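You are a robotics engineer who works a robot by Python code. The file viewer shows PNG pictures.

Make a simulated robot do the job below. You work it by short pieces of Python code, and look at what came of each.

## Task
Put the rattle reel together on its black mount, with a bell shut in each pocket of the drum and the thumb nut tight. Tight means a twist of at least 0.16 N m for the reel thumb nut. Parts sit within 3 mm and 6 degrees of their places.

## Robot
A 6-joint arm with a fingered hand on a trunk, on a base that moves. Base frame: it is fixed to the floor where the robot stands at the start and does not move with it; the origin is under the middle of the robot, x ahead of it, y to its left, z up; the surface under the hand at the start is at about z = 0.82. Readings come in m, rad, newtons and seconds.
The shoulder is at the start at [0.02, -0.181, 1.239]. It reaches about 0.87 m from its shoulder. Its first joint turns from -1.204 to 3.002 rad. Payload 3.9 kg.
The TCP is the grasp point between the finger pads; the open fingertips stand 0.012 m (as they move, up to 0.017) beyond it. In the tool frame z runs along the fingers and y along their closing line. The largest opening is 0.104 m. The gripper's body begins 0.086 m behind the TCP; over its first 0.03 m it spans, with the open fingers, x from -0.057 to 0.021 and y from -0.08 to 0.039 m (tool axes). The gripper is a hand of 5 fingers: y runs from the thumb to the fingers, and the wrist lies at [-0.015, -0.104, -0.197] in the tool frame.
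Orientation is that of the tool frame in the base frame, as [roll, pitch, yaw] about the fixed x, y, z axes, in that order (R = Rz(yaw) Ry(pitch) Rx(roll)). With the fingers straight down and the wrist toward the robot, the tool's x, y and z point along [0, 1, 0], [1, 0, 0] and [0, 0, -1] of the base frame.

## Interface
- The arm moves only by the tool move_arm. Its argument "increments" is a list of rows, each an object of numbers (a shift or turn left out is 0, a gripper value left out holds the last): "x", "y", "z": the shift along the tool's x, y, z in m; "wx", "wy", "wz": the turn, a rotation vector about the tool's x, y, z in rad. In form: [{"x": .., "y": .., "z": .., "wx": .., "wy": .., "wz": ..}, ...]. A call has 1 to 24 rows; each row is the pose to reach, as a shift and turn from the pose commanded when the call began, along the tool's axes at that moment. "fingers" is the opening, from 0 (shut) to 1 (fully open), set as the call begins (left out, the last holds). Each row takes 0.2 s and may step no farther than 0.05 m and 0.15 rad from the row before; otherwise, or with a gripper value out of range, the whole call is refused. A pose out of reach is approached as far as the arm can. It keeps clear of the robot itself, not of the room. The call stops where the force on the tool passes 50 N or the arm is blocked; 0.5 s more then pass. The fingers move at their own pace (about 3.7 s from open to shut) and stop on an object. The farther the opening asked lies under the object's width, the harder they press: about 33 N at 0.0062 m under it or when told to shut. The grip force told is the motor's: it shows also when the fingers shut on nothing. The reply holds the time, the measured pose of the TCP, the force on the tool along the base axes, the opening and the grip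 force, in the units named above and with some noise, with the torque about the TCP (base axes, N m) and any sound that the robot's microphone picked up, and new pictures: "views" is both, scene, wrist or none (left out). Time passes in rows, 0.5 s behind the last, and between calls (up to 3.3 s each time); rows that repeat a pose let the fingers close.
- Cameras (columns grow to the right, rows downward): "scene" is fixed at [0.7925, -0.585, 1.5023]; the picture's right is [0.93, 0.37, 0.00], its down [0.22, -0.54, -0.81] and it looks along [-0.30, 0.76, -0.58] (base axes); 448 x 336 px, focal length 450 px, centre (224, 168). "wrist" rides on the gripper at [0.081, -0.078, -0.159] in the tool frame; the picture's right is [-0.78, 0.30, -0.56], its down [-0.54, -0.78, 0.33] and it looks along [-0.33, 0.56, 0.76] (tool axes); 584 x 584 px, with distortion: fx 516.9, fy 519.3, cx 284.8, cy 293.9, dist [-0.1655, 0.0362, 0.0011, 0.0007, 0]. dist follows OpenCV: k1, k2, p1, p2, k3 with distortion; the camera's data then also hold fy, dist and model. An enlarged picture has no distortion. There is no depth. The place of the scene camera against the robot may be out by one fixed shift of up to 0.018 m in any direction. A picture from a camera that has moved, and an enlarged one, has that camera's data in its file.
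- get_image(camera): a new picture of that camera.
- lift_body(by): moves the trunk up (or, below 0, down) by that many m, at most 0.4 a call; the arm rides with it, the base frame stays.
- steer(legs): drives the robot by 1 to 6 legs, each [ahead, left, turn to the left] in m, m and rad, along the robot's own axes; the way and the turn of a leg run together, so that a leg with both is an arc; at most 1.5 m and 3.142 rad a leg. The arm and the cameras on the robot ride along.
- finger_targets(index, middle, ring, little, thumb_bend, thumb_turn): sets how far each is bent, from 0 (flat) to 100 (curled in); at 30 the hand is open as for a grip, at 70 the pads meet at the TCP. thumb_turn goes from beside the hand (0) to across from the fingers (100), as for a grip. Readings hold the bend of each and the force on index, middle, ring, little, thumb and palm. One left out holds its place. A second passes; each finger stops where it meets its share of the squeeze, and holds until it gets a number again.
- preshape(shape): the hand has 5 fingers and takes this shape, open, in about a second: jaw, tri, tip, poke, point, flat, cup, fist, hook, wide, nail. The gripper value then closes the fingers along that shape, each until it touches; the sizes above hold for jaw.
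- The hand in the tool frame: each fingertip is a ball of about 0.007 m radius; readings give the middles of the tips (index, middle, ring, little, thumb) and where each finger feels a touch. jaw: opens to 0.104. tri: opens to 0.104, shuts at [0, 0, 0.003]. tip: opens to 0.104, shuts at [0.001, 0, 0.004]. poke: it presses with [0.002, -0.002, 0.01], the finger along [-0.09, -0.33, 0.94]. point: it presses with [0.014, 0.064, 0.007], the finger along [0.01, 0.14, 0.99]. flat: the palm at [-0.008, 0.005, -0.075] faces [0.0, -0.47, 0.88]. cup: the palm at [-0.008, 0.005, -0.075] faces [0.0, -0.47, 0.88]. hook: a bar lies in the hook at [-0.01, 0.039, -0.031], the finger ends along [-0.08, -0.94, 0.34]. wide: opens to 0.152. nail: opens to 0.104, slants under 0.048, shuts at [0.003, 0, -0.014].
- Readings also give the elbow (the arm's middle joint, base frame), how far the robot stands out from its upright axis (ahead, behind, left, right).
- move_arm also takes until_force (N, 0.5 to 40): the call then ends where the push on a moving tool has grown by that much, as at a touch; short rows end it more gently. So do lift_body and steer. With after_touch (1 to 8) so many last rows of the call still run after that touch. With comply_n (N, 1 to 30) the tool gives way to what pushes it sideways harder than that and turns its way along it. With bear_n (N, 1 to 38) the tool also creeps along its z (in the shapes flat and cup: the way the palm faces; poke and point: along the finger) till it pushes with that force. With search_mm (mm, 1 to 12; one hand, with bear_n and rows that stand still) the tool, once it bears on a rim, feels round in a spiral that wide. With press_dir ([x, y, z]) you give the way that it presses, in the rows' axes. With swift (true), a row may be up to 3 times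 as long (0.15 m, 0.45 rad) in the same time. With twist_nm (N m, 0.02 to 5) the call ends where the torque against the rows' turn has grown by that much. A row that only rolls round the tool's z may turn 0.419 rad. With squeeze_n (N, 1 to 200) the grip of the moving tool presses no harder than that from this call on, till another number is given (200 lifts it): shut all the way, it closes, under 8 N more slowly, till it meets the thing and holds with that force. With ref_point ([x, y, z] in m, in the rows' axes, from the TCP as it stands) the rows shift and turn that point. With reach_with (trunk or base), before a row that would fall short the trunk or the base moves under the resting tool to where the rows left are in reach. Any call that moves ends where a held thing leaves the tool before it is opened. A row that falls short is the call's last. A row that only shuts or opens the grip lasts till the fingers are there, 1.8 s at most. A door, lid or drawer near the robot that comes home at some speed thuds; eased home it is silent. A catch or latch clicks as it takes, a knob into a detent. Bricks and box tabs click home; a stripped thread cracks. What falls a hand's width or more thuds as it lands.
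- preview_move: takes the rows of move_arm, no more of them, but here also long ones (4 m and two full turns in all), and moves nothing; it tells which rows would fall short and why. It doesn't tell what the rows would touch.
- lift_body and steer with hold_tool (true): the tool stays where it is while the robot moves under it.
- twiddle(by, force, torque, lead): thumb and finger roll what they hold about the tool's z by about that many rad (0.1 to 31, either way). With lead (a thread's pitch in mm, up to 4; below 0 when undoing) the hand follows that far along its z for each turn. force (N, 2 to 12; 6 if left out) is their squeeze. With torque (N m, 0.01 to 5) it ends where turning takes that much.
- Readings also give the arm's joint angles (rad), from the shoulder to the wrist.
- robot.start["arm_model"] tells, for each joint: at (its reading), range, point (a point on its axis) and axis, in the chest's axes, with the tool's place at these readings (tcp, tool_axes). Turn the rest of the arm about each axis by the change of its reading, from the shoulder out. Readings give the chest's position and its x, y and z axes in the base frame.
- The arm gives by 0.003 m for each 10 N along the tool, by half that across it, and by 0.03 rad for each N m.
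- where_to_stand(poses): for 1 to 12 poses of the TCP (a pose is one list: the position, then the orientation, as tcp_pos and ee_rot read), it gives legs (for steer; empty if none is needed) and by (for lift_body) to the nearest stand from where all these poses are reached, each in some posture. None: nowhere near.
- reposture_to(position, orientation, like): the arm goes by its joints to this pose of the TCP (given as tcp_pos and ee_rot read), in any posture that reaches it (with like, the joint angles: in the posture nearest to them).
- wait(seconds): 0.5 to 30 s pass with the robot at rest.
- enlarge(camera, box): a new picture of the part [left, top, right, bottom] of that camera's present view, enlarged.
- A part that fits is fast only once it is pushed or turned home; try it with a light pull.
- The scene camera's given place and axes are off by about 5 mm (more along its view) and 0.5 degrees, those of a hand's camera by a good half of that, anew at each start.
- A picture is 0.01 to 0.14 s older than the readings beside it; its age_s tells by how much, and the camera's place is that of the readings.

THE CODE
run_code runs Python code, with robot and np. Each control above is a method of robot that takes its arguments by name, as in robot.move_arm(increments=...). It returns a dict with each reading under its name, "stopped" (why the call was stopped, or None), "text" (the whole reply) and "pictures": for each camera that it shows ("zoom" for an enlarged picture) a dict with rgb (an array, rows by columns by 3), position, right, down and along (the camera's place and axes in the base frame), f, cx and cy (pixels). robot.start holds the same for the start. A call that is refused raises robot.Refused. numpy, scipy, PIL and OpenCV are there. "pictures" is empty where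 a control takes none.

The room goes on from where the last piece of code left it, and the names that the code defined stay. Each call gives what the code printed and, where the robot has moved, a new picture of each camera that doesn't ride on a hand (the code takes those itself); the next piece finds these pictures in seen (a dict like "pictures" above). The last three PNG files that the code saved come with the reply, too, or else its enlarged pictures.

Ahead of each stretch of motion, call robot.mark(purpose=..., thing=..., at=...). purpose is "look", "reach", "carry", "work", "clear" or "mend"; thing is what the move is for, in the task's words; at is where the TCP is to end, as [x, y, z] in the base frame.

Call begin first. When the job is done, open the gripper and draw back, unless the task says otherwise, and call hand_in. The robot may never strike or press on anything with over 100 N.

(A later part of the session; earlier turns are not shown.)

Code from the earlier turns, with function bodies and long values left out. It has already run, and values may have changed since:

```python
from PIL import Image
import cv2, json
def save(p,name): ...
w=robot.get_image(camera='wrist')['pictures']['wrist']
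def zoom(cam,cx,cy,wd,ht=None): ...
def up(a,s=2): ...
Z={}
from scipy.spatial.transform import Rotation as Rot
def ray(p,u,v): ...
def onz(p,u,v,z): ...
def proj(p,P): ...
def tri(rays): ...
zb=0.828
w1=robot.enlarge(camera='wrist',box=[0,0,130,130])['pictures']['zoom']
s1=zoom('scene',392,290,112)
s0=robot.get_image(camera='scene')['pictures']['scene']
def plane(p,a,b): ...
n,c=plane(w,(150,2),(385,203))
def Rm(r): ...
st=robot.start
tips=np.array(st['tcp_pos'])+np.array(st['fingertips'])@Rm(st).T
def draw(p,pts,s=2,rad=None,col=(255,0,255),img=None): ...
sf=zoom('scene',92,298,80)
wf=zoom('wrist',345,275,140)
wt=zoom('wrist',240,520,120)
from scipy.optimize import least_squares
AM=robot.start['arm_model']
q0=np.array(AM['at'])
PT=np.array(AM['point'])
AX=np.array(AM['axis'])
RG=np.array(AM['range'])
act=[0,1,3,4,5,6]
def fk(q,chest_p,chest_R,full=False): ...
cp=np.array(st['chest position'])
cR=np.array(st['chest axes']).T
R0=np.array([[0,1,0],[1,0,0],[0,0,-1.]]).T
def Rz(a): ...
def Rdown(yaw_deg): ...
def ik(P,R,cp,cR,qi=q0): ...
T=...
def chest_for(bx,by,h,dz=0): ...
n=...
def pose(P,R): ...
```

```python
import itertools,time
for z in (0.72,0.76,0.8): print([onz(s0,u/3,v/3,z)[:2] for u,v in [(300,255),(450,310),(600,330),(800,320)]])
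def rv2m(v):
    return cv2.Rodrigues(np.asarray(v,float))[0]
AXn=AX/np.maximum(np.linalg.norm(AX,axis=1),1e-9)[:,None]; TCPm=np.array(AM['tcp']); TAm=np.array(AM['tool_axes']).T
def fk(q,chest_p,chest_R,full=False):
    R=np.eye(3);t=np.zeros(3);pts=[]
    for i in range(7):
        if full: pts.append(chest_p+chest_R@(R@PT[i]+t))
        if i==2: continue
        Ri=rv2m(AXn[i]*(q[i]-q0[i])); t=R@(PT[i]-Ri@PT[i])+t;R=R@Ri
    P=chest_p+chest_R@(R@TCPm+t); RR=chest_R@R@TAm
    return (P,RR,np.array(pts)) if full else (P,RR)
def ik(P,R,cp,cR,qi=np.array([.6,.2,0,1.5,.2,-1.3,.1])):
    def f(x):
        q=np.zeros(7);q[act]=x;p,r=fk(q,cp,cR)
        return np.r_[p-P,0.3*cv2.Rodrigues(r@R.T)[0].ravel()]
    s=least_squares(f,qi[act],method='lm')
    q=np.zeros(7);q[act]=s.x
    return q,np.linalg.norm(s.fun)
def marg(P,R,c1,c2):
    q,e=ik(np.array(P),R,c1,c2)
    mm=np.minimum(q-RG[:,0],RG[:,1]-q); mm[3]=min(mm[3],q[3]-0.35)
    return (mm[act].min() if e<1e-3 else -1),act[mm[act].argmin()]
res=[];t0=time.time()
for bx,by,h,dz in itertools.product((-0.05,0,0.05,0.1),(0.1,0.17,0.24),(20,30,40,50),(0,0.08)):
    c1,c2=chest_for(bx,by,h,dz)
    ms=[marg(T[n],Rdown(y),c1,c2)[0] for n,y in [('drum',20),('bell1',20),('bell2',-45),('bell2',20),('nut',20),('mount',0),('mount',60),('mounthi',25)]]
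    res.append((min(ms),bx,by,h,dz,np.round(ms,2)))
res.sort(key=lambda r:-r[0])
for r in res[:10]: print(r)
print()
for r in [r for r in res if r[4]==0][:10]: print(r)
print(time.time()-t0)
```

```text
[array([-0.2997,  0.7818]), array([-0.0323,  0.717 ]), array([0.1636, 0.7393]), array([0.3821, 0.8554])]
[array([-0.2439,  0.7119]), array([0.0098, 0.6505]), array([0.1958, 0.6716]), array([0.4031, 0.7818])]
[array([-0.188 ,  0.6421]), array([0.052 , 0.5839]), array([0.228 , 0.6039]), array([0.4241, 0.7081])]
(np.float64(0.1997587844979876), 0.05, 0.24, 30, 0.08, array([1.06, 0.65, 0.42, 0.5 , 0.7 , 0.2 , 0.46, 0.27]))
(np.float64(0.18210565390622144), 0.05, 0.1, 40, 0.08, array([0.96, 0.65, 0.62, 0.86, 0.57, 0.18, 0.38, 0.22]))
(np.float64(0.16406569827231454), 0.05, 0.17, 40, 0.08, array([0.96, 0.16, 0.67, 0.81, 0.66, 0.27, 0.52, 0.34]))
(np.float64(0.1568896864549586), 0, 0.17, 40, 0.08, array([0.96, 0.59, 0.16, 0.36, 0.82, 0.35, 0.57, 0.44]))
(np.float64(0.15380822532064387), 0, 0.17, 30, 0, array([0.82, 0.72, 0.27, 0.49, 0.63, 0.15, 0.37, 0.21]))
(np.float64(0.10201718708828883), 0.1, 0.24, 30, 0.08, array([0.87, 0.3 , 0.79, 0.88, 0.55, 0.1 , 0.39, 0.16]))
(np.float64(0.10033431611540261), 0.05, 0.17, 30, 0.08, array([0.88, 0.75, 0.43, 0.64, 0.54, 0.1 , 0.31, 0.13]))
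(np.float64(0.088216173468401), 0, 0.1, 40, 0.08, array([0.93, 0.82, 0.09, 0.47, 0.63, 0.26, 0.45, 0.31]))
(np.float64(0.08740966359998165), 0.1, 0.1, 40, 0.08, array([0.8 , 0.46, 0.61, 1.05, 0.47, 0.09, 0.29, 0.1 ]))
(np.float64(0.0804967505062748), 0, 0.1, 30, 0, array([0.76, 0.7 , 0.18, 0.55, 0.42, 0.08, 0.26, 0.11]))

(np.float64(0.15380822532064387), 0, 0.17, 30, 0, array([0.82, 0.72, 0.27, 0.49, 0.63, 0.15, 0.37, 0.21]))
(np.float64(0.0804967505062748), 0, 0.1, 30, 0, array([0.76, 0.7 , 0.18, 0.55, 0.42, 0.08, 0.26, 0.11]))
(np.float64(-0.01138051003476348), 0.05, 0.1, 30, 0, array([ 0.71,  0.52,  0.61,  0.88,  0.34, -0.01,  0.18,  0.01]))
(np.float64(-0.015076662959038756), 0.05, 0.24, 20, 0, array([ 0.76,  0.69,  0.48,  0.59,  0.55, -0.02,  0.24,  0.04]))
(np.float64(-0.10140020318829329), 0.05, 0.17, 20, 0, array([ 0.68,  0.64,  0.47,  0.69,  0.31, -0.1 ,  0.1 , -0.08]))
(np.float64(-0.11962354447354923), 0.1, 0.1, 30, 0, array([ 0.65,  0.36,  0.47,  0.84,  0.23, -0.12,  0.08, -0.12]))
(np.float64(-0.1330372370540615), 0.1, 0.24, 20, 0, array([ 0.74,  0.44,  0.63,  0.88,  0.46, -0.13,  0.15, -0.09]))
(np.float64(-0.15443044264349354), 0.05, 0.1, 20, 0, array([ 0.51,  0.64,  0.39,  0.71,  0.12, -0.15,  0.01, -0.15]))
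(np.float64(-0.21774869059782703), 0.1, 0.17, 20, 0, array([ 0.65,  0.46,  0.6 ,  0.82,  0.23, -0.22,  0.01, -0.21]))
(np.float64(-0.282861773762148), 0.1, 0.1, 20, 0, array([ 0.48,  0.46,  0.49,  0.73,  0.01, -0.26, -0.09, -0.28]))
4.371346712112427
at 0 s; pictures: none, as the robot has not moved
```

```python
T['plate']=[.689,-.057,.845];T['bell1hi']=[.618,-.043,.93];T['nuthi']=[.604,.157,.94]
for bx,by,h,dz in [(0.0,0.19,32,0),(0.0,0.16,35,0),(0.02,0.19,35,0.08)]:
    print('stand',bx,by,h,dz)
    c1,c2=chest_for(bx,by,h,dz)
    for n,P in T.items():
        print('%7s'%n,' '.join('%d:%5.2f/%d'%((yaw,)+marg(P,Rdown(yaw),c1,c2)) for yaw in (-90,-60,-45,-30,-15,0,15,30,45,60,90)))
```

```text
stand 0.0 0.19 32 0
   drum -90: 0.09/3 -60: 0.44/5 -45: 0.52/5 -30: 0.61/5 -15: 0.70/5 0: 0.78/5 15: 0.85/5 30: 0.87/5 45: 0.82/5 60: 0.71/5 90:-1.00/3
  bell1 -90: 0.03/5 -60: 0.26/5 -45: 0.40/5 -30: 0.58/5 -15: 0.69/3 0: 0.29/0 15: 0.69/0 30: 0.60/0 45: 0.77/0 60: 0.97/3 90: 0.56/5
  bell2 -90:-1.00/3 -60: 0.01/3 -45: 0.34/3 -30: 0.51/3 -15: 0.59/3 0: 0.61/3 15: 0.55/3 30: 0.36/3 45:-1.00/3 60:-1.00/3 90:-1.00/3
    nut -90: 0.01/5 -60: 0.22/5 -45: 0.34/5 -30: 0.44/5 -15: 0.52/5 0: 0.59/5 15: 0.65/5 30: 0.69/3 45: 0.72/3 60: 0.70/5 90: 0.46/5
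  mount -90:-1.00/3 -60: 0.18/1 -45: 0.17/1 -30: 0.17/1 -15: 0.19/1 0: 0.22/1 15: 0.26/1 30: 0.32/1 45: 0.39/1 60: 0.45/1 90: 0.45/5
mounthi -90:-1.00/3 -60: 0.16/5 -45: 0.15/1 -30: 0.15/1 -15: 0.17/1 0: 0.20/1 15: 0.25/1 30: 0.32/1 45: 0.39/1 60: 0.38/5 90: 0.26/5
  plate -90: 0.26/5 -60: 0.42/5 -45: 0.53/5 -30: 0.67/5 -15: 0.82/5 0: 0.97/5 15: 1.01/3 30: 1.08/3 45: 0.94/3 60: 0.75/3 90:-1.00/3
bell1hi -90:-0.18/5 -60: 0.03/5 -45: 0.51/0 -30: 0.50/3 -15:-1.00/3 0:-1.00/3 15:-1.00/3 30:-1.00/3 45:-1.00/0 60:-1.00/4 90: 0.56/5
  nuthi -90:-0.20/5 -60: 0.01/5 -45: 0.11/5 -30: 0.18/5 -15: 0.24/5 0: 0.29/5 15: 0.36/5 30: 0.44/5 45: 0.51/5 60: 0.53/5 90: 0.33/5
stand 0.0 0.16 35 0
   drum -90: 0.14/3 -60: 0.40/5 -45: 0.49/5 -30: 0.58/5 -15: 0.67/5 0: 0.76/5 15: 0.84/5 30: 0.88/5 45: 0.85/5 60: 0.74/5 90: 0.18/3
  bell1 -90:-0.01/5 -60: 0.21/5 -45: 0.36/5 -30: 0.54/5 -15: 0.24/0 0: 0.34/0 15:-1.00/0 30:-1.00/0 45:-1.00/0 60: 0.81/0 90:-0.77/4
  bell2 -90:-1.00/3 -60: 0.16/3 -45: 0.43/3 -30: 0.58/3 -15: 0.67/3 0: 0.70/3 15: 0.66/3 30: 0.53/3 45: 0.15/3 60:-1.00/3 90:-1.00/3
    nut -90:-0.01/5 -60: 0.20/5 -45: 0.31/5 -30: 0.42/5 -15: 0.50/5 0: 0.58/5 15: 0.64/5 30: 0.69/3 45: 0.71/3 60: 0.71/5 90: 0.50/5
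  mount -90:-1.00/3 -60: 0.04/3 -45: 0.19/1 -30: 0.19/1 -15: 0.20/1 0: 0.23/1 15: 0.27/1 30: 0.33/1 45: 0.39/1 60: 0.46/1 90: 0.48/5
mounthi -90:-1.00/3 -60: 0.16/5 -45: 0.17/1 -30: 0.17/1 -15: 0.18/1 0: 0.21/1 15: 0.26/1 30: 0.32/1 45: 0.39/1 60: 0.40/5 90: 0.29/5
  plate -90: 0.20/5 -60: 0.37/5 -45: 0.49/5 -30: 0.63/5 -15: 0.80/5 0: 0.93/3 15: 0.95/3 30: 0.13/0 45: 0.02/0 60:-0.95/4 90: 0.25/3
bell1hi -90:-0.23/5 -60:-0.01/5 -45: 0.48/3 -30: 0.44/5 -15:-1.00/3 0:-1.00/3 15:-1.00/3 30:-1.00/3 45:-1.00/0 60:-1.00/4 90:-0.19/4
  nuthi -90:-0.22/5 -60:-0.01/5 -45: 0.09/5 -30: 0.17/5 -15: 0.23/5 0: 0.28/5 15: 0.34/5 30: 0.42/5 45: 0.51/5 60: 0.54/5 90: 0.36/5
stand 0.02 0.19 35 0.08
   drum -90: 0.03/3 -60: 0.56/5 -45: 0.66/5 -30: 0.77/5 -15: 0.88/5 0: 0.96/1 15: 1.01/3 30: 0.97/3 45: 0.88/3 60: 0.71/3 90:-1.00/3
  bell1 -90: 0.18/5 -60: 0.43/5 -45: 0.59/5 -30: 0.77/5 -15:-0.15/0 0:-0.14/0 15: 0.71/0 30: 0.69/0 45: 0.75/0 60: 0.89/0 90:-1.10/4
  bell2 -90:-1.00/3 -60:-0.24/3 -45: 0.26/3 -30: 0.43/3 -15: 0.52/3 0: 0.54/3 15: 0.48/3 30: 0.25/3 45:-1.00/3 60:-1.00/3 90:-1.00/3
    nut -90: 0.13/5 -60: 0.35/5 -45: 0.48/1 -30: 0.51/1 -15: 0.56/1 0: 0.64/1 15: 0.72/1 30: 0.78/3 45: 0.80/3 60: 0.86/3 90: 0.65/5
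  mount -90:-1.00/3 -60: 0.13/3 -45: 0.21/1 -30: 0.21/1 -15: 0.23/1 0: 0.26/1 15: 0.30/1 30: 0.36/1 45: 0.42/1 60: 0.49/1 90: 0.56/1
mounthi -90:-1.00/3 -60: 0.19/1 -45: 0.19/1 -30: 0.19/1 -15: 0.20/1 0: 0.24/1 15: 0.29/1 30: 0.35/1 45: 0.43/1 60: 0.50/1 90: 0.39/5
  plate -90: 0.39/5 -60: 0.57/5 -45: 0.70/5 -30: 0.85/5 -15: 1.02/5 0: 1.08/0 15: 1.06/0 30: 1.00/3 45:-0.36/0 60: 0.66/3 90:-1.00/3
bell1hi -90:-0.07/5 -60: 0.19/5 -45: 0.26/0 -30: 0.38/0 -15:-1.00/0 0:-1.00/0 15:-1.00/0 30:-1.00/0 45:-1.00/4 60:-1.00/4 90:-0.57/4
  nuthi -90:-0.12/5 -60: 0.11/5 -45: 0.22/5 -30: 0.32/5 -15: 0.41/5 0: 0.50/5 15: 0.55/3 30: 0.54/3 45: 0.56/3 60: 0.62/3 90: 0.56/5
at 0 s; pictures: none, as the robot has not moved
```

```python
def jac(q):
    J=[];p0,r0=fk(q,np.zeros(3),np.eye(3))
    for i in act:
        qq=q.copy();qq[i]+=1e-5;p,r=fk(qq,np.zeros(3),np.eye(3))
        dR=r@r0.T
        J.append(np.r_[(p-p0),0.3*np.array([dR[2,1],dR[0,2],dR[1,0]])]/1e-5)
    return np.array(J).T
d0=np.linalg.det(jac(q0));print(d0,np.linalg.svd(jac(q0))[1])
def marg2(P,R,c1,c2):
    q,e=ik(np.array(P),R,c1,c2)
    if e>1e-3: return -1
    mm=np.minimum(q-RG[:,0],RG[:,1]-q); J=jac(q)
    return min(mm[act].min(),np.sign(np.linalg.det(J)*d0)*np.linalg.svd(J)[1][-1]*6)
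T['platehi']=[.689,-.057,.92]
res=[]
for bx,by,h,dz in itertools.product((-0.06,-0.03,0,0.03,0.06),(0.12,0.16,0.2,0.24),(18,22,26,30),(0,0.06)):
    c1,c2=chest_for(bx,by,h,dz)
    ms=[marg2(T[n],Rdown(y),c1,c2) for n,y in [('drum',20),('bell1hi',10),('platehi',10),('bell2',-40),('bell2',10),('nuthi',20),('mount',15),('mount',70),('mounthi',30)]]
    res.append((round(min(ms),3),bx,by,h,dz,np.round(ms,2)))
res.sort(key=lambda r:-r[0])
for r in res[:8]: print(r)
print()
for r in [r for r in res if r[4]==0][:8]: print(r)
```

```text
-0.0017519276530481875 [2.0055 0.5848 0.5117 0.2259 0.17   0.076 ]
(np.float64(0.075), 0.03, 0.12, 30, 0, array([0.21, 0.26, 0.25, 0.58, 0.08, 0.32, 0.07, 0.15, 0.1 ]))
(np.float64(0.047), 0.06, 0.12, 30, 0.06, array([0.19, 0.31, 0.26, 0.61, 0.09, 0.38, 0.05, 0.16, 0.05]))
(np.float64(0.029), 0.06, 0.16, 26, 0.06, array([0.16, 0.27, 0.22, 0.53, 0.03, 0.39, 0.03, 0.17, 0.03]))
(np.float64(0.026), 0.03, 0.16, 26, 0, array([0.16, 0.24, 0.21, 0.53, 0.03, 0.31, 0.06, 0.16, 0.08]))
(np.float64(0.018), 0.03, 0.12, 30, 0.06, array([0.14, 0.31, 0.24, 0.43, 0.02, 0.38, 0.1 , 0.24, 0.11]))
(np.float64(0.011), 0.03, 0.12, 26, 0, array([0.19, 0.36, 0.28, 0.47, 0.06, 0.33, 0.01, 0.19, 0.02]))
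(np.float64(0.005), 0, 0.12, 30, 0, array([0.14, 0.29, 0.22, 0.39, 0.  , 0.36, 0.13, 0.25, 0.16]))
(np.float64(-0.009), 0.03, 0.12, 26, 0.06, array([ 0.11,  0.35,  0.24,  0.31, -0.01,  0.33,  0.04,  0.22,  0.04]))

(np.float64(0.075), 0.03, 0.12, 30, 0, array([0.21, 0.26, 0.25, 0.58, 0.08, 0.32, 0.07, 0.15, 0.1 ]))
(np.float64(0.026), 0.03, 0.16, 26, 0, array([0.16, 0.24, 0.21, 0.53, 0.03, 0.31, 0.06, 0.16, 0.08]))
(np.float64(0.011), 0.03, 0.12, 26, 0, array([0.19, 0.36, 0.28, 0.47, 0.06, 0.33, 0.01, 0.19, 0.02]))
(np.float64(0.005), 0, 0.12, 30, 0, array([0.14, 0.29, 0.22, 0.39, 0.  , 0.36, 0.13, 0.25, 0.16]))
(np.float64(-0.01), 0.03, 0.16, 22, 0, array([ 0.15,  0.32,  0.23,  0.38,  0.  ,  0.33, -0.01,  0.19,  0.01]))
(np.float64(-0.023), 0, 0.12, 26, 0, array([ 0.12,  0.35,  0.24,  0.26, -0.02,  0.38,  0.07,  0.25,  0.08]))
(np.float64(-0.035), 0.06, 0.24, 18, 0, array([ 0.13,  0.15,  0.14,  0.39, -0.03,  0.27, -0.03,  0.11,  0.  ]))
(np.float64(-0.041), 0.03, 0.2, 22, 0, array([ 0.12,  0.21,  0.17,  0.41, -0.04,  0.31,  0.04,  0.17,  0.07]))
at 0 s; pictures: none, as the robot has not moved
```

```python
c1,c2=chest_for(0.03,0.12,30,0)
for n,y in [('drum',20),('bell1hi',10),('bell1',10),('bell2',-40),('bell2',10),('bell2',30),('mount',20),('mounthi',30)]:
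    q,e=ik(np.array(T[n]),Rdown(y),c1,c2);print(n,y,q,round(marg2(T[n],Rdown(y),c1,c2),2),fk(q,c1,c2,True)[2][[3,5]].ravel())
res=[]
for bx,by,h,dz in itertools.product((-0.12,-0.08,-0.04,0,0.04),(0.04,0.1,0.16,0.22),(20,26,32,38),(-0.18,-0.12,-0.06,0)):
    c1,c2=chest_for(bx,by,h,dz)
    ms=[marg2(T[n],Rdown(y),c1,c2) for n,y in [('drum',0),('bell1hi',0),('platehi',0),('bell2',-40),('bell2',0),('nuthi',20),('mount',15),('mount',70),('mounthi',30)]]
    res.append((round(min(ms),3),bx,by,h,dz,np.round(ms,2)))
res.sort(key=lambda r:-r[0])
for dz in (-0.18,-0.12,-0.06,0):
    for r in [r for r in res if r[4]==dz][:4]: print(r)
```

```text
drum 20 [ 0.43    0.4163  0.      1.4959  0.3149 -1.2569  0.1421] 0.21 [ 0.3281 -0.0711  0.971   0.6221  0.0032  1.0473]
bell1hi 10 [-0.1955  1.1899  0.      2.1128  0.6115 -1.1534  0.9628] 0.26 [ 0.291  -0.2928  1.1124  0.5178 -0.0759  1.1273]
bell1 10 [-0.1129  0.7798  0.      1.9334  0.3927 -1.1551  0.6636] 0.31 [ 0.2484 -0.2313  1.0019  0.5178 -0.0759  1.0373]
bell2 -40 [ 0.7032  0.3586  0.      0.9369 -0.2784 -1.2997  1.0723] 0.58 [ 0.3812 -0.02    1.0141  0.6874  0.0156  1.0373]
bell2 10 [ 0.55    0.5513  0.      1.1691  0.3857 -1.0953  0.1556] 0.08 [ 0.3659 -0.0949  1.0083  0.6768 -0.0729  1.0373]
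bell2 30 [ 0.6031  0.6147  0.      1.0868  0.6985 -1.1061 -0.3048] -0.1 [ 0.3797 -0.1071  1.0271  0.6941 -0.1052  1.0373]
mount 20 [ 0.6612 -0.3128  0.      1.2081 -0.4451 -1.228   0.2947] 0.09 [0.2664 0.1654 1.0012 0.5361 0.2992 1.0673]
mounthi 30 [ 0.7682 -0.3044  0.      1.3693 -0.305  -1.4654  0.0604] 0.1 [0.2891 0.1755 1.0242 0.5461 0.2838 1.1573]
(np.float64(0.043), -0.04, 0.1, 26, -0.18, array([0.32, 0.04, 0.26, 0.11, 0.09, 0.09, 0.08, 0.26, 0.13]))
(np.float64(0.035), -0.04, 0.04, 38, -0.18, array([0.39, 0.04, 0.2 , 0.34, 0.21, 0.05, 0.16, 0.28, 0.22]))
(np.float64(0.032), -0.04, 0.1, 32, -0.18, array([0.37, 0.09, 0.24, 0.35, 0.13, 0.03, 0.18, 0.24, 0.23]))
(np.float64(0.028), -0.04, 0.16, 26, -0.18, array([0.31, 0.13, 0.28, 0.21, 0.03, 0.03, 0.15, 0.23, 0.21]))
(np.float64(0.135), -0.04, 0.04, 38, -0.12, array([0.38, 0.2 , 0.33, 0.31, 0.18, 0.16, 0.13, 0.31, 0.2 ]))
(np.float64(0.105), -0.04, 0.1, 32, -0.12, array([0.33, 0.25, 0.33, 0.31, 0.11, 0.15, 0.16, 0.27, 0.23]))
(np.float64(0.074), 0, 0.04, 38, -0.12, array([0.41, 0.24, 0.29, 0.43, 0.29, 0.07, 0.16, 0.13, 0.2 ]))
(np.float64(0.055), 0, 0.1, 32, -0.12, array([0.42, 0.31, 0.32, 0.5 , 0.22, 0.06, 0.11, 0.1 , 0.16]))
(np.float64(0.139), 0, 0.04, 38, -0.06, array([0.41, 0.36, 0.41, 0.45, 0.25, 0.21, 0.14, 0.19, 0.2 ]))
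(np.float64(0.125), 0, 0.1, 32, -0.06, array([0.37, 0.41, 0.36, 0.53, 0.18, 0.2 , 0.12, 0.17, 0.16]))
(np.float64(0.104), -0.04, 0.04, 38, -0.06, array([0.33, 0.35, 0.37, 0.22, 0.14, 0.29, 0.1 , 0.31, 0.18]))
(np.float64(0.092), 0, 0.16, 26, -0.06, array([0.32, 0.36, 0.3 , 0.46, 0.09, 0.2 , 0.09, 0.17, 0.13]))
(np.float64(0.123), 0, 0.1, 32, 0, array([0.3 , 0.42, 0.34, 0.41, 0.13, 0.36, 0.12, 0.25, 0.17]))
(np.float64(0.111), 0.04, 0.04, 38, 0, array([0.4 , 0.32, 0.43, 0.52, 0.28, 0.32, 0.11, 0.14, 0.13]))
(np.float64(0.107), 0, 0.04, 38, 0, array([0.34, 0.46, 0.4 , 0.38, 0.2 , 0.37, 0.11, 0.27, 0.18]))
(np.float64(0.067), 0.04, 0.1, 32, 0, array([0.37, 0.35, 0.38, 0.64, 0.22, 0.31, 0.07, 0.12, 0.09]))
at 0 s; pictures: none, as the robot has not moved
```

```python
res=[]
for bx,by,h in itertools.product((0,0.03,0.06),(-0.08,-0.04,0,0.04),(38,42,46,50,55)):
    c1,c2=chest_for(bx,by,h,0)
    ms=[marg2(T[n],Rdown(y),c1,c2) for n,y in [('drum',15),('bell1hi',10),('platehi',10),('bell2',-40),('bell2',10),('nuthi',25),('mount',10),('mount',25),('mount',70),('mounthi',25)]]
    res.append((round(min(ms),3),bx,by,h,np.round(ms,2)))
res.sort(key=lambda r:-r[0])
for r in res[:10]: print(r)
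for r in res:
    if r[1]==0 and r[2]==0: print(r)
```

```text
(np.float64(0.112), 0.03, 0.04, 38, array([0.31, 0.3 , 0.32, 0.5 , 0.18, 0.33, 0.11, 0.13, 0.17, 0.13]))
(np.float64(0.098), 0, 0.04, 38, array([0.25, 0.36, 0.3 , 0.38, 0.11, 0.37, 0.1 , 0.11, 0.27, 0.17]))
(np.float64(0.097), 0.03, 0, 42, array([0.33, 0.32, 0.35, 0.27, 0.21, 0.34, 0.1 , 0.12, 0.2 , 0.17]))
(np.float64(0.086), 0.06, -0.04, 46, array([0.4 , 0.2 , 0.39, 0.12, 0.3 , 0.33, 0.09, 0.12, 0.16, 0.15]))
(np.float64(0.072), 0, 0, 42, array([0.27, 0.4 , 0.33, 0.25, 0.15, 0.39, 0.07, 0.1 , 0.3 , 0.16]))
(np.float64(0.067), 0.03, -0.04, 46, array([0.35, 0.32, 0.38, 0.14, 0.25, 0.36, 0.07, 0.11, 0.24, 0.16]))
(np.float64(0.052), 0.03, 0, 38, array([0.3 , 0.39, 0.4 , 0.48, 0.2 , 0.33, 0.05, 0.09, 0.23, 0.1 ]))
(np.float64(0.049), 0.06, -0.08, 50, array([0.41, 0.21, 0.42, 0.06, 0.33, 0.34, 0.05, 0.1 , 0.22, 0.15]))
(np.float64(0.039), 0.06, 0, 38, array([0.35, 0.28, 0.43, 0.52, 0.26, 0.25, 0.04, 0.07, 0.15, 0.04]))
(np.float64(0.038), 0.06, -0.04, 42, array([0.36, 0.29, 0.46, 0.3 , 0.29, 0.26, 0.04, 0.08, 0.18, 0.08]))
(np.float64(0.072), 0, 0, 42, array([0.27, 0.4 , 0.33, 0.25, 0.15, 0.39, 0.07, 0.1 , 0.3 , 0.16]))
(np.float64(0.009), 0, 0, 38, array([0.25, 0.45, 0.36, 0.33, 0.12, 0.38, 0.01, 0.06, 0.22, 0.12]))
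(-1, 0, 0, 46, array([ 0.3 , -1.  ,  0.23,  0.12,  0.16,  0.36,  0.13,  0.14,  0.27,
        0.2 ]))
(-1, 0, 0, 50, array([ 0.3 , -1.  , -1.  ,  0.  ,  0.17,  0.35,  0.18,  0.18,  0.25,
        0.25]))
(-1, 0, 0, 55, array([ 0.29, -1.  , -1.  , -0.12,  0.03,  0.37,  0.25,  0.24,  0.29,
        0.32]))
at 0 s; pictures: none, as the robot has not moved
```

```python
def m3(P,R,c1,c2):
    q,e=ik(np.array(P),R,c1,c2)
    if e>1e-3: return '    --     '
    mm=np.minimum(q-RG[:,0],RG[:,1]-q); J=jac(q)
    return '%5.2f/%5.1f'%(mm[act].min(),np.sign(np.linalg.det(J)*d0)*np.linalg.svd(J)[1][-1]*100)
ys=(-60,-40,-20,0,20,40,60,80)
for s_ in [(0.02,0.04,39,0),(-0.02,0.04,39,-0.08),(0.0,0.1,34,0)]:
    print(s_); c1,c2=chest_for(*s_); print('       ',' '.join('%11d'%y for y in ys))
    for n,P in T.items(): print('%7s'%n,' '.join(m3(P,Rdown(y),c1,c2) for y in ys))
```

```text
(0.02, 0.04, 39, 0)
                -60         -40         -20           0          20          40          60          80
   drum  0.33/  3.7  0.45/  8.6  0.57/  7.8  0.67/  6.4  0.75/  4.3  0.79/  1.4  0.73/  4.4  0.58/  8.6
  bell1  0.11/  0.8  0.27/  5.3  0.44/  8.9  0.56/  7.6  0.54/  4.7  0.58/  1.7     --       0.12/  1.0
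  bell2  0.55/  1.7  0.63/  7.0  0.74/  7.3  0.85/  4.1  0.93/  1.1  0.91/ -2.0  0.78/  8.7     --     
    nut  0.19/  6.6  0.28/ 10.4  0.30/  5.1  0.36/  5.3  0.45/  5.7  0.57/  4.6  0.61/ -1.8  0.53/  2.4
  mount     --          --       0.12/ -0.5  0.14/  1.5  0.18/  2.2  0.24/  2.4  0.31/  2.2  0.37/  5.3
mounthi     --       0.11/  2.8  0.10/  0.3  0.12/  2.0  0.16/  3.1  0.22/  3.6  0.30/  0.2  0.37/  3.4
  plate  0.24/  0.7  0.38/  6.4  0.54/  8.8  0.74/  6.3  0.80/  3.3  0.85/  0.5  0.96/  4.3  0.71/  8.1
bell1hi -0.12/ -0.9  0.02/  2.8  0.19/  9.7  0.37/  7.6     --          --          --       0.70/  1.6
  nuthi -0.00/  6.1  0.15/ 10.6  0.26/  5.5  0.32/  6.4  0.34/  7.6  0.35/  6.3  0.36/ -4.5  0.32/  0.5
platehi  0.06/ -0.7  0.19/  4.7  0.35/  9.4  0.58/  6.7  0.66/  3.2  0.72/  0.3 -0.31/ -4.7  0.66/  7.0
(-0.02, 0.04, 39, -0.08)
                -60         -40         -20           0          20          40          60          80
   drum  0.29/  3.2  0.38/  8.2  0.47/  8.4  0.55/  6.6  0.61/  4.0  0.64/  0.8  0.58/  5.4  0.45/  9.3
  bell1 -0.01/ -0.5  0.12/  4.2  0.28/  9.8  0.52/  7.5  0.53/  3.8  0.58/  0.5  0.70/  1.9 -0.44/ -7.6
  bell2  0.39/  1.1  0.59/  6.0  0.66/  7.0  0.74/  3.6  0.79/  0.4  0.77/ -2.9  0.50/  6.7     --     
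    nut  0.10/  6.1  0.23/ 10.4  0.35/  5.9  0.42/  6.5  0.45/  6.9  0.47/  5.1  0.46/ -1.7  0.39/  2.9
  mount     --          --       0.17/ -1.0  0.19/  1.6  0.23/  2.6  0.29/  2.8  0.36/  2.6  0.42/  6.5
mounthi     --          --       0.16/ -0.5  0.18/  1.9  0.22/  3.4  0.29/  3.8  0.36/  1.3  0.42/  5.4
  plate  0.16/ -0.1  0.27/  6.0  0.41/  9.1  0.59/  6.1  0.77/  2.8  0.86/ -0.2  0.75/  5.3  0.50/  8.9
bell1hi -0.19/ -1.8 -0.09/  2.7  0.05/ 10.5  0.36/  7.3     --          --          --       0.75/  4.6
  nuthi -0.07/  5.7  0.05/ 10.8  0.14/  6.4  0.18/  7.6  0.19/  8.6  0.21/  6.4  0.23/ -3.6  0.19/  1.5
platehi  0.02/ -1.0  0.12/  5.2  0.24/  9.6  0.42/  6.5  0.64/  2.9  0.75/ -0.3  0.63/  4.9  0.38/  8.3
(0.0, 0.1, 34, 0)
                -60         -40         -20           0          20          40          60          80
   drum  0.43/  3.4  0.54/ 11.2  0.65/  7.0  0.74/  5.4  0.80/  2.8  0.80/  0.3  0.71/  6.4  0.55/  9.8
  bell1  0.20/  0.2  0.35/ 12.4  0.54/  8.5  0.65/  6.4  0.66/  3.4  0.71/  0.8  0.83/  3.2  0.77/  7.2
  bell2  0.29/  0.8  0.72/  7.3  0.86/  5.4  0.94/  2.3  0.97/ -0.9  0.76/ -3.2     --          --     
    nut  0.24/  5.9  0.32/ 12.2  0.35/  5.3  0.42/  5.7  0.52/  5.6  0.64/  3.7  0.61/ -0.2  0.51/  4.3
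  mount     --       0.10/ -0.4  0.12/  0.5  0.14/  1.9  0.19/  2.4  0.25/  2.9  0.33/  2.2  0.39/  6.1
mounthi     --       0.10/  3.4  0.10/  1.0  0.12/  2.5  0.17/  3.4  0.24/  4.0  0.32/  0.2  0.39/  4.3
  plate  0.35/  0.7  0.49/ 13.1  0.64/  7.7  0.81/  5.0  0.94/  1.9  0.96/ -0.6  0.81/  6.7  0.55/ 10.3
bell1hi -0.02/ -1.6  0.11/ 10.8  0.30/  9.3  0.47/  6.3     --          --       0.69/  1.4 -0.33/ -6.6
  nuthi  0.05/  5.4  0.18/ 11.7  0.28/  5.9  0.33/  7.1  0.35/  7.6  0.37/  4.7  0.38/ -2.4  0.32/  2.5
platehi  0.17/ -0.6  0.30/ 13.1  0.45/  8.5  0.64/  5.5  0.81/  2.2  0.89/ -0.5  0.73/  5.7  0.46/  9.4
at 0 s; pictures: none, as the robot has not moved
```

```python
res=[]
for bx,by,h in itertools.product((-0.03,0,0.03),(0.02,0.06,0.1,0.14,0.18,0.22),(28,32,36,40,44,48)):
    c1,c2=chest_for(bx,by,h,0)
    ms=[marg2(T[n],Rdown(y),c1,c2) for n,y in [('drum',0),('bell1hi',-15),('platehi',-15),('bell2',-35),('bell2',-15),('nuthi',10),('mount',10),('mount',25),('mount',45),('mounthi',20)]]
    res.append((round(min(ms),3),bx,by,h,np.round(ms,2)))
res.sort(key=lambda r:-r[0])
for r in res[:14]: print(r)
```

```text
(np.float64(0.177), -0.03, 0.14, 36, array([0.26, 0.37, 0.37, 0.32, 0.18, 0.36, 0.19, 0.18, 0.2 , 0.26]))
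(np.float64(0.16), 0, 0.14, 32, array([0.3 , 0.47, 0.42, 0.47, 0.23, 0.33, 0.16, 0.17, 0.26, 0.19]))
(np.float64(0.156), 0.03, 0.06, 40, array([0.41, 0.3 , 0.45, 0.62, 0.4 , 0.29, 0.16, 0.17, 0.18, 0.18]))
(np.float64(0.155), 0, 0.1, 36, array([0.34, 0.42, 0.45, 0.52, 0.29, 0.33, 0.16, 0.16, 0.23, 0.21]))
(np.float64(0.148), 0, 0.06, 40, array([0.37, 0.36, 0.47, 0.52, 0.34, 0.33, 0.15, 0.15, 0.15, 0.22]))
(np.float64(0.147), 0.03, 0.02, 44, array([0.43, 0.27, 0.41, 0.42, 0.44, 0.29, 0.15, 0.16, 0.16, 0.21]))
(np.float64(0.142), 0.03, 0.1, 36, array([0.39, 0.33, 0.46, 0.64, 0.35, 0.29, 0.14, 0.17, 0.23, 0.15]))
(np.float64(0.14), -0.03, 0.14, 32, array([0.24, 0.47, 0.39, 0.2 , 0.14, 0.38, 0.15, 0.14, 0.34, 0.22]))
(np.float64(0.136), -0.03, 0.1, 36, array([0.28, 0.42, 0.43, 0.3 , 0.21, 0.38, 0.14, 0.14, 0.21, 0.21]))
(np.float64(0.136), -0.03, 0.1, 40, array([0.3 , 0.41, 0.4 , 0.36, 0.24, 0.35, 0.18, 0.17, 0.14, 0.25]))
(np.float64(0.12), 0.03, 0.14, 32, array([0.36, 0.37, 0.44, 0.57, 0.3 , 0.29, 0.12, 0.17, 0.19, 0.13]))
(np.float64(0.119), 0, 0.02, 44, array([0.39, 0.38, 0.44, 0.39, 0.39, 0.33, 0.14, 0.15, 0.12, 0.2 ]))
(np.float64(0.117), 0, 0.1, 32, array([0.3 , 0.34, 0.47, 0.47, 0.25, 0.36, 0.12, 0.13, 0.24, 0.13]))
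(np.float64(0.112), -0.03, 0.06, 40, array([0.31, 0.38, 0.46, 0.33, 0.27, 0.37, 0.13, 0.13, 0.11, 0.2 ]))
at 0 s; pictures: none, as the robot has not moved
```

```python
LOG=[]
def rep(r,full=False):
    global last
    last=r;LOG.append({k:v for k,v in r.items() if k!='pictures'})
    if full: print(r['text'])
    else:
        Rr=Rm(r); yaw=np.degrees(np.arctan2(Rr[1,1],Rr[0,1]))
        print('t',r['clock'],'stop',r['stopped'],'p',r['tcp_pos'],'yaw %.2f'%yaw,'z',Rr[:,2],'F',r['contact_force'],'T',r['ft_torque'],'op',r['opening'],'g',r['grasp_force'],'ff',r['finger forces'])
        ex={k:v for k,v in r.items() if k not in st}
        if ex: print('   ',ex)
    return r
robot.mark(purpose='reach',thing='drum',at=[0.573,0.135,1.066])
r=rep(robot.steer(legs=[[0.032,0.104,0.63]]),True)
wA=robot.get_image(camera='wrist')['pictures']['wrist']; save(wA,'w.png'); rA=r
```

```text
clock: 2.5
tcp_pos: [0.5693, 0.1423, 1.0655]
ee_rot: [-3.14, -0.002, 2.209]
contact_force: [0.1, -1.2, 0.5]
ft_torque: [-0.03, 0.0, -0.01]
opening: 0.1038
grasp_force: 0.0
shape: jaw
bend: [30.0, 30.0, 30.0, 30.0, 30.0, 97.0]
finger forces: [0.1, 0.0, 0.1, 0.1, 0.0, 0.1]
fingertips: [[0.0062, 0.0583, 0.0031], [-0.011, 0.0593, 0.0041], [-0.0278, 0.0585, -0.0006], [-0.0432, 0.056, -0.0185], [0.0002, -0.059, 0.0018]]
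joint angles: [0.592, 0.471, 0.0, 2.161, 0.522, -2.005, 0.281]
elbow: [0.3558, -0.0368, 1.0026]
trunk travel left (down, up): [-0.343, 0.114]
robot x, y, heading: [-0.0025, 0.1095, 0.636]
stands out: [0.556, 0.32, 0.286, 0.404]
chest position: [-0.0156, 0.0947, 1.2393]
chest axes: [[0.8022, 0.5959, -0.0368], [-0.5962, 0.8028, 0.0027], [0.0312, 0.0198, 0.9993]]
at 3 s; pictures: scene, w.png
```

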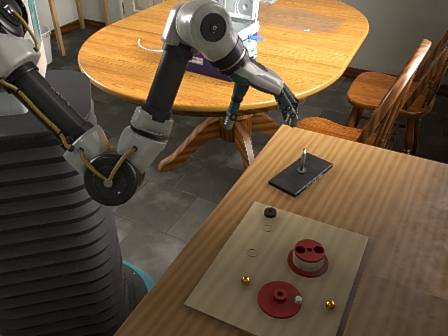

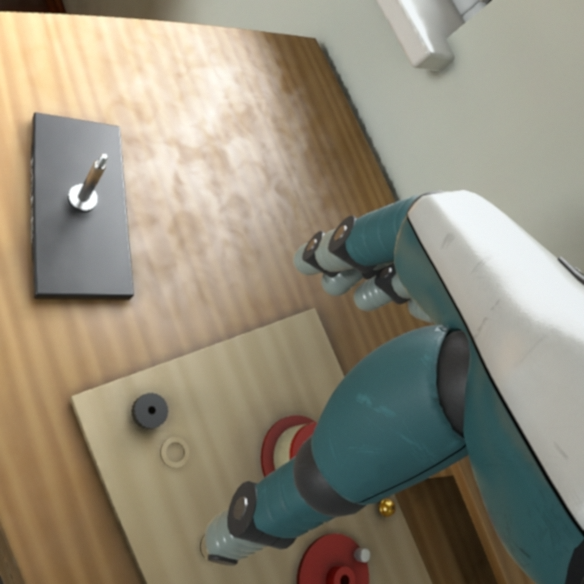

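```python
A={}
A['mount']=zoom('wrist',90,183,100); A['nut']=zoom('wrist',160,430,100); A['plate']=zoom('wrist',355,534,100)
A['mountall']=zoom('wrist',105,205,210); A['c1']=zoom('wrist',75,398,100); A['c2']=zoom('wrist',314,312,100)
Image.fromarray(np.hstack([A['mount']['rgb'],A['nut']['rgb'],A['plate']['rgb']]).astype(np.uint8)).save('a.png')
Image.fromarray(np.hstack([A['mountall']['rgb'],A['c1']['rgb'],A['c2']['rgb']]).astype(np.uint8)).save('b.png')
for k,v in A.items(): print(k,v['position'],v['along'],v['f'],v['cx'],v['cy'])
sh=zoom('scene',258,95,100);Image.fromarray(draw(sh,np.array(r['tcp_pos'])+np.array(r['fingertips'])@Rm(r).T,2,0.007)).save('c.png')
```

```text
mount [0.4577 0.1609 1.2234] [ 0.6431  0.0648 -0.7631] 2685.8 1348.6 893.6
nut [0.4577 0.1609 1.2234] [ 0.6431  0.0648 -0.7631] 2824.0 996.2 -471.2
plate [0.4577 0.1609 1.2234] [ 0.6431  0.0648 -0.7631] 2652.7 -88.9 -992.4
mountall [0.4577 0.1609 1.2234] [ 0.6431  0.0648 -0.7631] 1289.4 771.2 532.7
c1 [0.4577 0.1609 1.2234] [ 0.6431  0.0648 -0.7631] 2665.9 1423.3 -268.8
c2 [0.4577 0.1609 1.2234] [ 0.6431  0.0648 -0.7631] 3002.1 121.3 186.5
at 3 s; pictures: a.png, b.png, c.png
```

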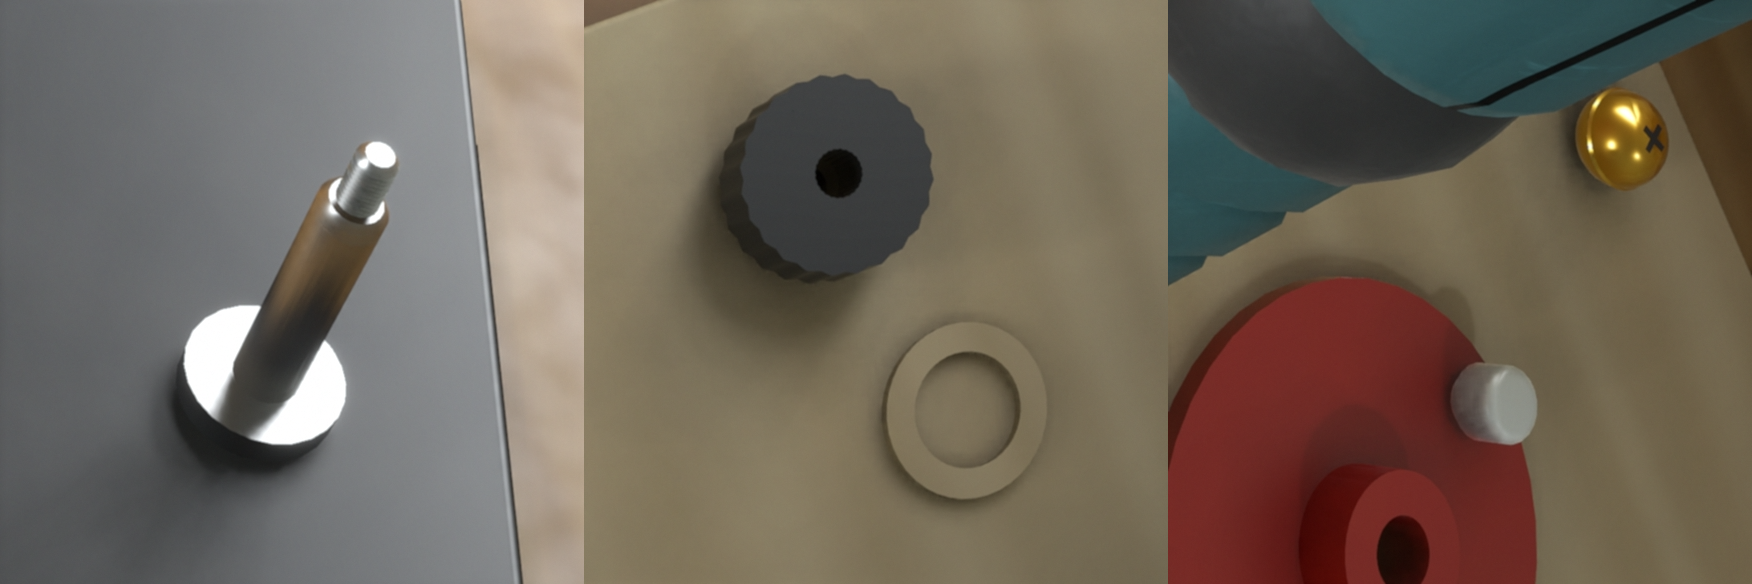

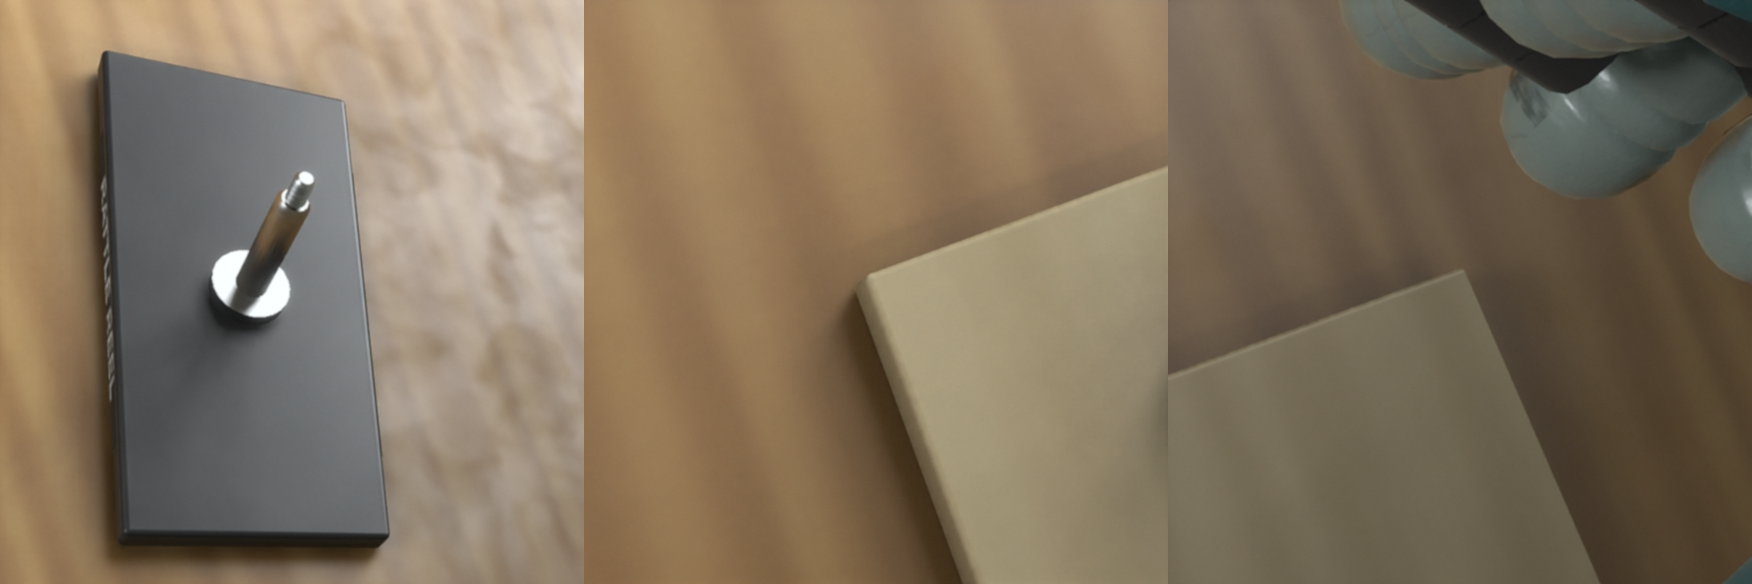

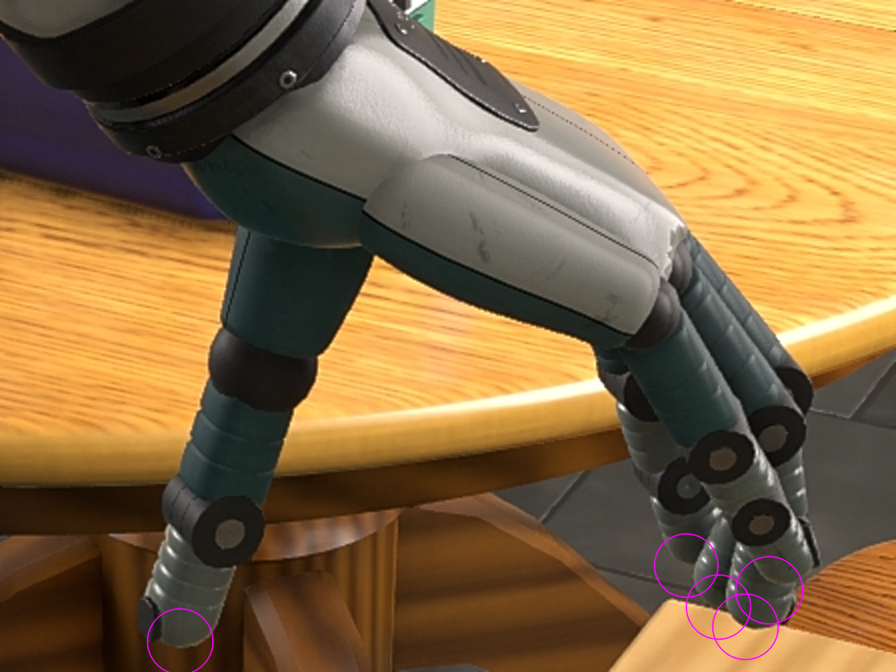

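```python
from scipy.ndimage import map_coordinates,gaussian_filter
def circ(c,r,a): return np.stack([c[0]+r*np.cos(a),c[1]+r*np.sin(a),np.full_like(a,c[2])],-1)
def fitcirc(p,c,r,wins=(10,5,3),arc=(0,360),fixr=False,n=120,thr=1.0,vis=None):
    # horizontal circle at fixed z; arc in degrees, 0 = the side toward the camera
    img=gaussian_filter(np.asarray(p['rgb']).astype(float),(1,1,0)); c=np.array(c,float)
    a0=np.arctan2(*(p['position']-c)[[1,0]])
    arcs=arc if isinstance(arc,list) else [arc]
    a=np.concatenate([a0+np.radians(np.linspace(x[0],x[1],max(8,int(n*(x[1]-x[0])/360)),endpoint=False)) for x in arcs])
    H,W=img.shape[:2]
    for win in wins:
        q=proj(p,circ(c,r,a)); t=proj(p,circ(c,r,a+1e-3))-q; nn=np.stack([t[:,1],-t[:,0]],-1); nn/=np.linalg.norm(nn,axis=1)[:,None]
        s=np.arange(-win,win+.01,.25); pts=[]
        for qi,ni in zip(q,nn):
            xy=qi+s[:,None]*ni
            if xy.min()<1 or xy[:,0].max()>W-1 or xy[:,1].max()>H-1: continue
            v=np.stack([map_coordinates(img[...,k],[xy[:,1]-.5,xy[:,0]-.5],order=1) for k in range(3)],-1)
            g=gaussian_filter(np.linalg.norm(np.gradient(v,axis=0),axis=1)*4,2); k=g.argmax()
            if g[k]>thr and 0<k<len(s)-1: pts.append(xy[k])
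        P=np.array([onz(p,u,v,c[2])[:2] for u,v in pts]); sc=((c-p['position'])@p['along'])/p['f']
        f=lambda x:(np.linalg.norm(P-x[:2],axis=1)-(r if fixr else x[2]))/sc
        so=least_squares(f,np.r_[c[:2],r],loss='cauchy',f_scale=max(0.7,win/4),x_scale=1e-3)
        c[:2]=so.x[:2]
        if not fixr: r=so.x[2]
    inl=np.abs(so.fun)<1.5
    if vis is not None:
        k=vis.shape[0]/H
        cv2.polylines(vis,[np.round((proj(p,circ(c,r,np.linspace(0,6.284,90)))*k-.5)*16).astype(np.int32)],True,(0,255,0),1,cv2.LINE_AA,4)
    return c,r,'%d/%d'%(inl.sum(),len(a))
def cray(p,c):
    d=c-p['position'];return np.array(p['position']),d/np.linalg.norm(d)
pairs=dict(tip=((Z['mount'],483/2,92/2),(A['mount'],379,154)),collar=((Z['mount'],446/2,390/2),(A['mount'],265,374)),
 shoulder=((Z['mount'],477/2,150/2),(A['mount'],356,200)),
 nut=((Z['nut'],509.5/2,185.5/2),(A['nut'],839-584,173)),ring=((Z['nut'],473/2,410/2),(A['nut'],968-584,410)),
 hub=((Z['plate'],(1319-896)/2,278/2),(A['plate'],1403-1168,553)),bell2=((Z['bell'],(1408-896)/2,405/2),(A['plate'],1622-1168,139)),
 bell2top=((Z['bell'],(1416-896)/2,365/2),(A['plate'],1653-1168,138)),c1=((Z['nut'],296/2,47/2),(A['c1'],867-584,275)))
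for k,(a,b) in pairs.items(): print(k,tri([ray(*a),ray(*b)]))
print(tri([ray(w1,106,34),ray(*pairs['bell2top'][1])]))
```

```text
tip (array([0.6305, 0.3329, 0.9086]), [np.float64(0.001929255283513946), np.float64(0.0019292552835138885)])
collar (array([0.6306, 0.3331, 0.8455]), [np.float64(0.0015454428903038297), np.float64(0.0015454428903038636)])
shoulder (array([0.6307, 0.333 , 0.8966]), [np.float64(0.0019005429887772303), np.float64(0.0019005429887772678)])
nut (array([0.6059, 0.1525, 0.8478]), [np.float64(0.000301873521675047), np.float64(0.0003018735216752459)])
ring (array([0.6128, 0.1146, 0.835 ]), [np.float64(0.0005989864644411874), np.float64(0.0005989864644411166)])
hub (array([ 0.6899, -0.0556,  0.8465]), [np.float64(0.0014674545976444144), np.float64(0.001467454597644292)])
bell2 (array([ 0.778 , -0.0382,  0.8367]), [np.float64(0.0005964568260189601), np.float64(0.0005964568260187882)])
bell2top (array([ 0.778 , -0.0382,  0.8446]), [np.float64(0.0006768814016240243), np.float64(0.0006768814016239319)])
c1 (array([0.5593, 0.1875, 0.8348]), [np.float64(0.0005079365367279687), np.float64(0.0005079365367279469)])
(array([ 0.7835, -0.0409,  0.8392]), [np.float64(0.00011784113258328699), np.float64(0.00011784113258353328)])
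at 3 s; pictures: none, as the robot has not moved
```

```python
from scipy.interpolate import CubicSpline
from scipy.spatial.transform import Slerp
def cur(): return np.array(last['tcp_pos']),Rm(last)
def bez(ctrl,u):
    c=[np.array(x,float) for x in ctrl]
    while len(c)>1: c=[a*(1-u)+b*u for a,b in zip(c[:-1],c[1:])]
    return c[0]
def plan(P,R=None,via=(),n=None,speed=0.12,rs=(0,1),hold=0):
    p0,r0=cur(); R=r0 if R is None else R
    us=np.linspace(0,1,400); pts=np.array([bez([p0]+list(via)+[P],u) for u in us])
    s=np.r_[0,np.cumsum(np.linalg.norm(np.diff(pts,axis=0),axis=1))]+us*1e-9; L=s[-1]
    rv=Rot.from_matrix(r0.T@R).as_rotvec(); ang=np.linalg.norm(rv)
    if n is None: n=int(np.clip(np.ceil(max(L/speed/0.2,ang/0.08/(rs[1]-rs[0]),2)),2,24-hold))
    out=[]
    for k in range(1,n+1):
        t=k/n; e=t*t*(3-2*t)
        p=np.array([np.interp(e*L,s,pts[:,i]) for i in range(3)])
        out.append((p,r0@rv2m(rv*np.clip((e-rs[0])/(rs[1]-rs[0]),0,1))))
    return out+[out[-1]]*hold
def rows(path):
    p0,r0=cur(); o=[]
    for p,R in path:
        d=r0.T@(p-p0);w_=Rot.from_matrix(r0.T@R).as_rotvec()
        o.append(dict(zip(('x','y','z','wx','wy','wz'),map(float,np.r_[d,w_]))))
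    return o
def check(path,pv=True):
    q=np.array(last['joint angles']);c1=np.array(last['chest position']);c2=np.array(last['chest axes']).T;o=[]
    for p,R in path:
        qn,e=ik(p,R,c1,c2,q);J=jac(qn)
        o.append((np.abs(qn-q).max(),np.minimum(qn-RG[:,0],RG[:,1]-qn)[act].min(),np.sign(np.linalg.det(J)*d0)*np.linalg.svd(J)[1][-1]*100,e*1000));q=qn
    o=np.array(o)
    with np.printoptions(precision=2,linewidth=200): print('dq',o[:,0],'\nmargin',o[:,1],'\nsig',o[:,2],'\nerr',o[:,3].max(),'qend',q)
    if pv: print(robot.preview_move(increments=rows(path))['text'])
def go(path,**kw): return rep(robot.move_arm(increments=rows(path),**kw))
path=plan([0.622,-0.042,0.90],Rdown(-15),via=[[0.61,0.02,1.0]],rs=(0,0.8),speed=0.1)
check(path)
```

```text
dq [0.03 0.04 0.06 0.08 0.09 0.11 0.11 0.1  0.09 0.08 0.06 0.08 0.06 0.03 0.01] 
margin [0.03 0.05 0.08 0.12 0.16 0.21 0.25 0.28 0.3  0.32 0.35 0.42 0.48 0.51 0.52] 
sig [7.59 7.81 8.02 8.17 8.26 8.31 8.38 8.49 8.64 8.8  8.74 8.31 8.01 7.84 7.78] 
err 3.9160205798978337e-13 qend [-0.07  0.92  0.    1.98  0.32 -1.48  1.2 ]
every row is in reach
fingertips at the last pose, as now bent (base frame): [[0.679, -0.05, 0.899], [0.676, -0.067, 0.898], [0.671, -0.084, 0.902], [0.665, -0.098, 0.921], [0.564, -0.026, 0.9]]
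at 3 s; pictures: scene
```

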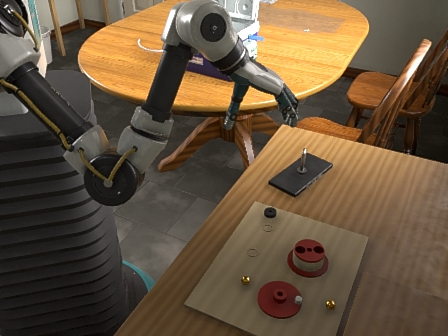

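```python
robot.mark(purpose='reach',thing='bell',at=[0.620,-0.042,0.843])
r=rep(robot.preshape(shape='tri'));print(r['fingertips'],r['bend'])
path=plan([0.620,-0.040,0.89],Rdown(-15),via=[[0.61,0.02,1.0]],rs=(0,0.8),speed=0.1)
r=go(path,fingers=0.33);print(r['fingertips'],r['bend'],r['joint angles'],r['chest position']);rB=r
def tipsw(r=None):
    r=r or last; return np.array(r['tcp_pos'])+np.array(r['fingertips'])@Rm(r).T
wB=robot.get_image(camera='wrist')['pictures']['wrist']; save(wB,'w.png')
u,v=proj(s0,cur()[0])[0]
sB=zoom('scene',u,v,130);Image.fromarray(draw(sB,tipsw(),2,0.007)).save('a.png')
```

```text
t 3.4 stop None p [0.5694, 0.1408, 1.0658] yaw 36.57 z [-0.0025  0.0007 -1.    ] F [-0.1, 0.6, -0.5] T [0.0, -0.02, -0.01] op 0.1024 g 0.2 ff [0.0, 0.0, 0.0, 0.0, 0.1, 0.0]
[[0.0079, 0.0581, 0.0032], [-0.0094, 0.0593, 0.0038], [-0.0245, -0.0069, -0.0535], [-0.0369, -0.0094, -0.0572], [-0.0003, -0.0593, 0.0023]] [31.0, 30.0, 94.0, 93.0, 30.0, 97.0]
t 7.5 stop None p [0.6186, -0.037, 0.8921] yaw -14.77 z [-0.0003  0.0011 -1.    ] F [-0.4, -0.9, 0.3] T [0.0, -0.03, 0.03] op 0.0345 g 0.0 ff [0.0, 0.1, 0.0, 0.1, 0.1, 0.0]
    {"joints allow a turn about the tool's z of": [0.873, -0.349]}
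[[0.0083, 0.0247, 0.0033], [-0.0093, 0.0238, 0.0045], [-0.0249, -0.0071, -0.0553], [-0.037, -0.0088, -0.0613], [-0.0004, -0.0247, 0.0023]] [57.0, 57.0, 95.0, 96.0, 57.0, 100.0] [-0.051, 0.862, 0.0, 1.981, 0.276, -1.506, 1.173] [-0.0162, 0.0932, 1.2392]
at 8 s; pictures: scene, w.png, a.png
```

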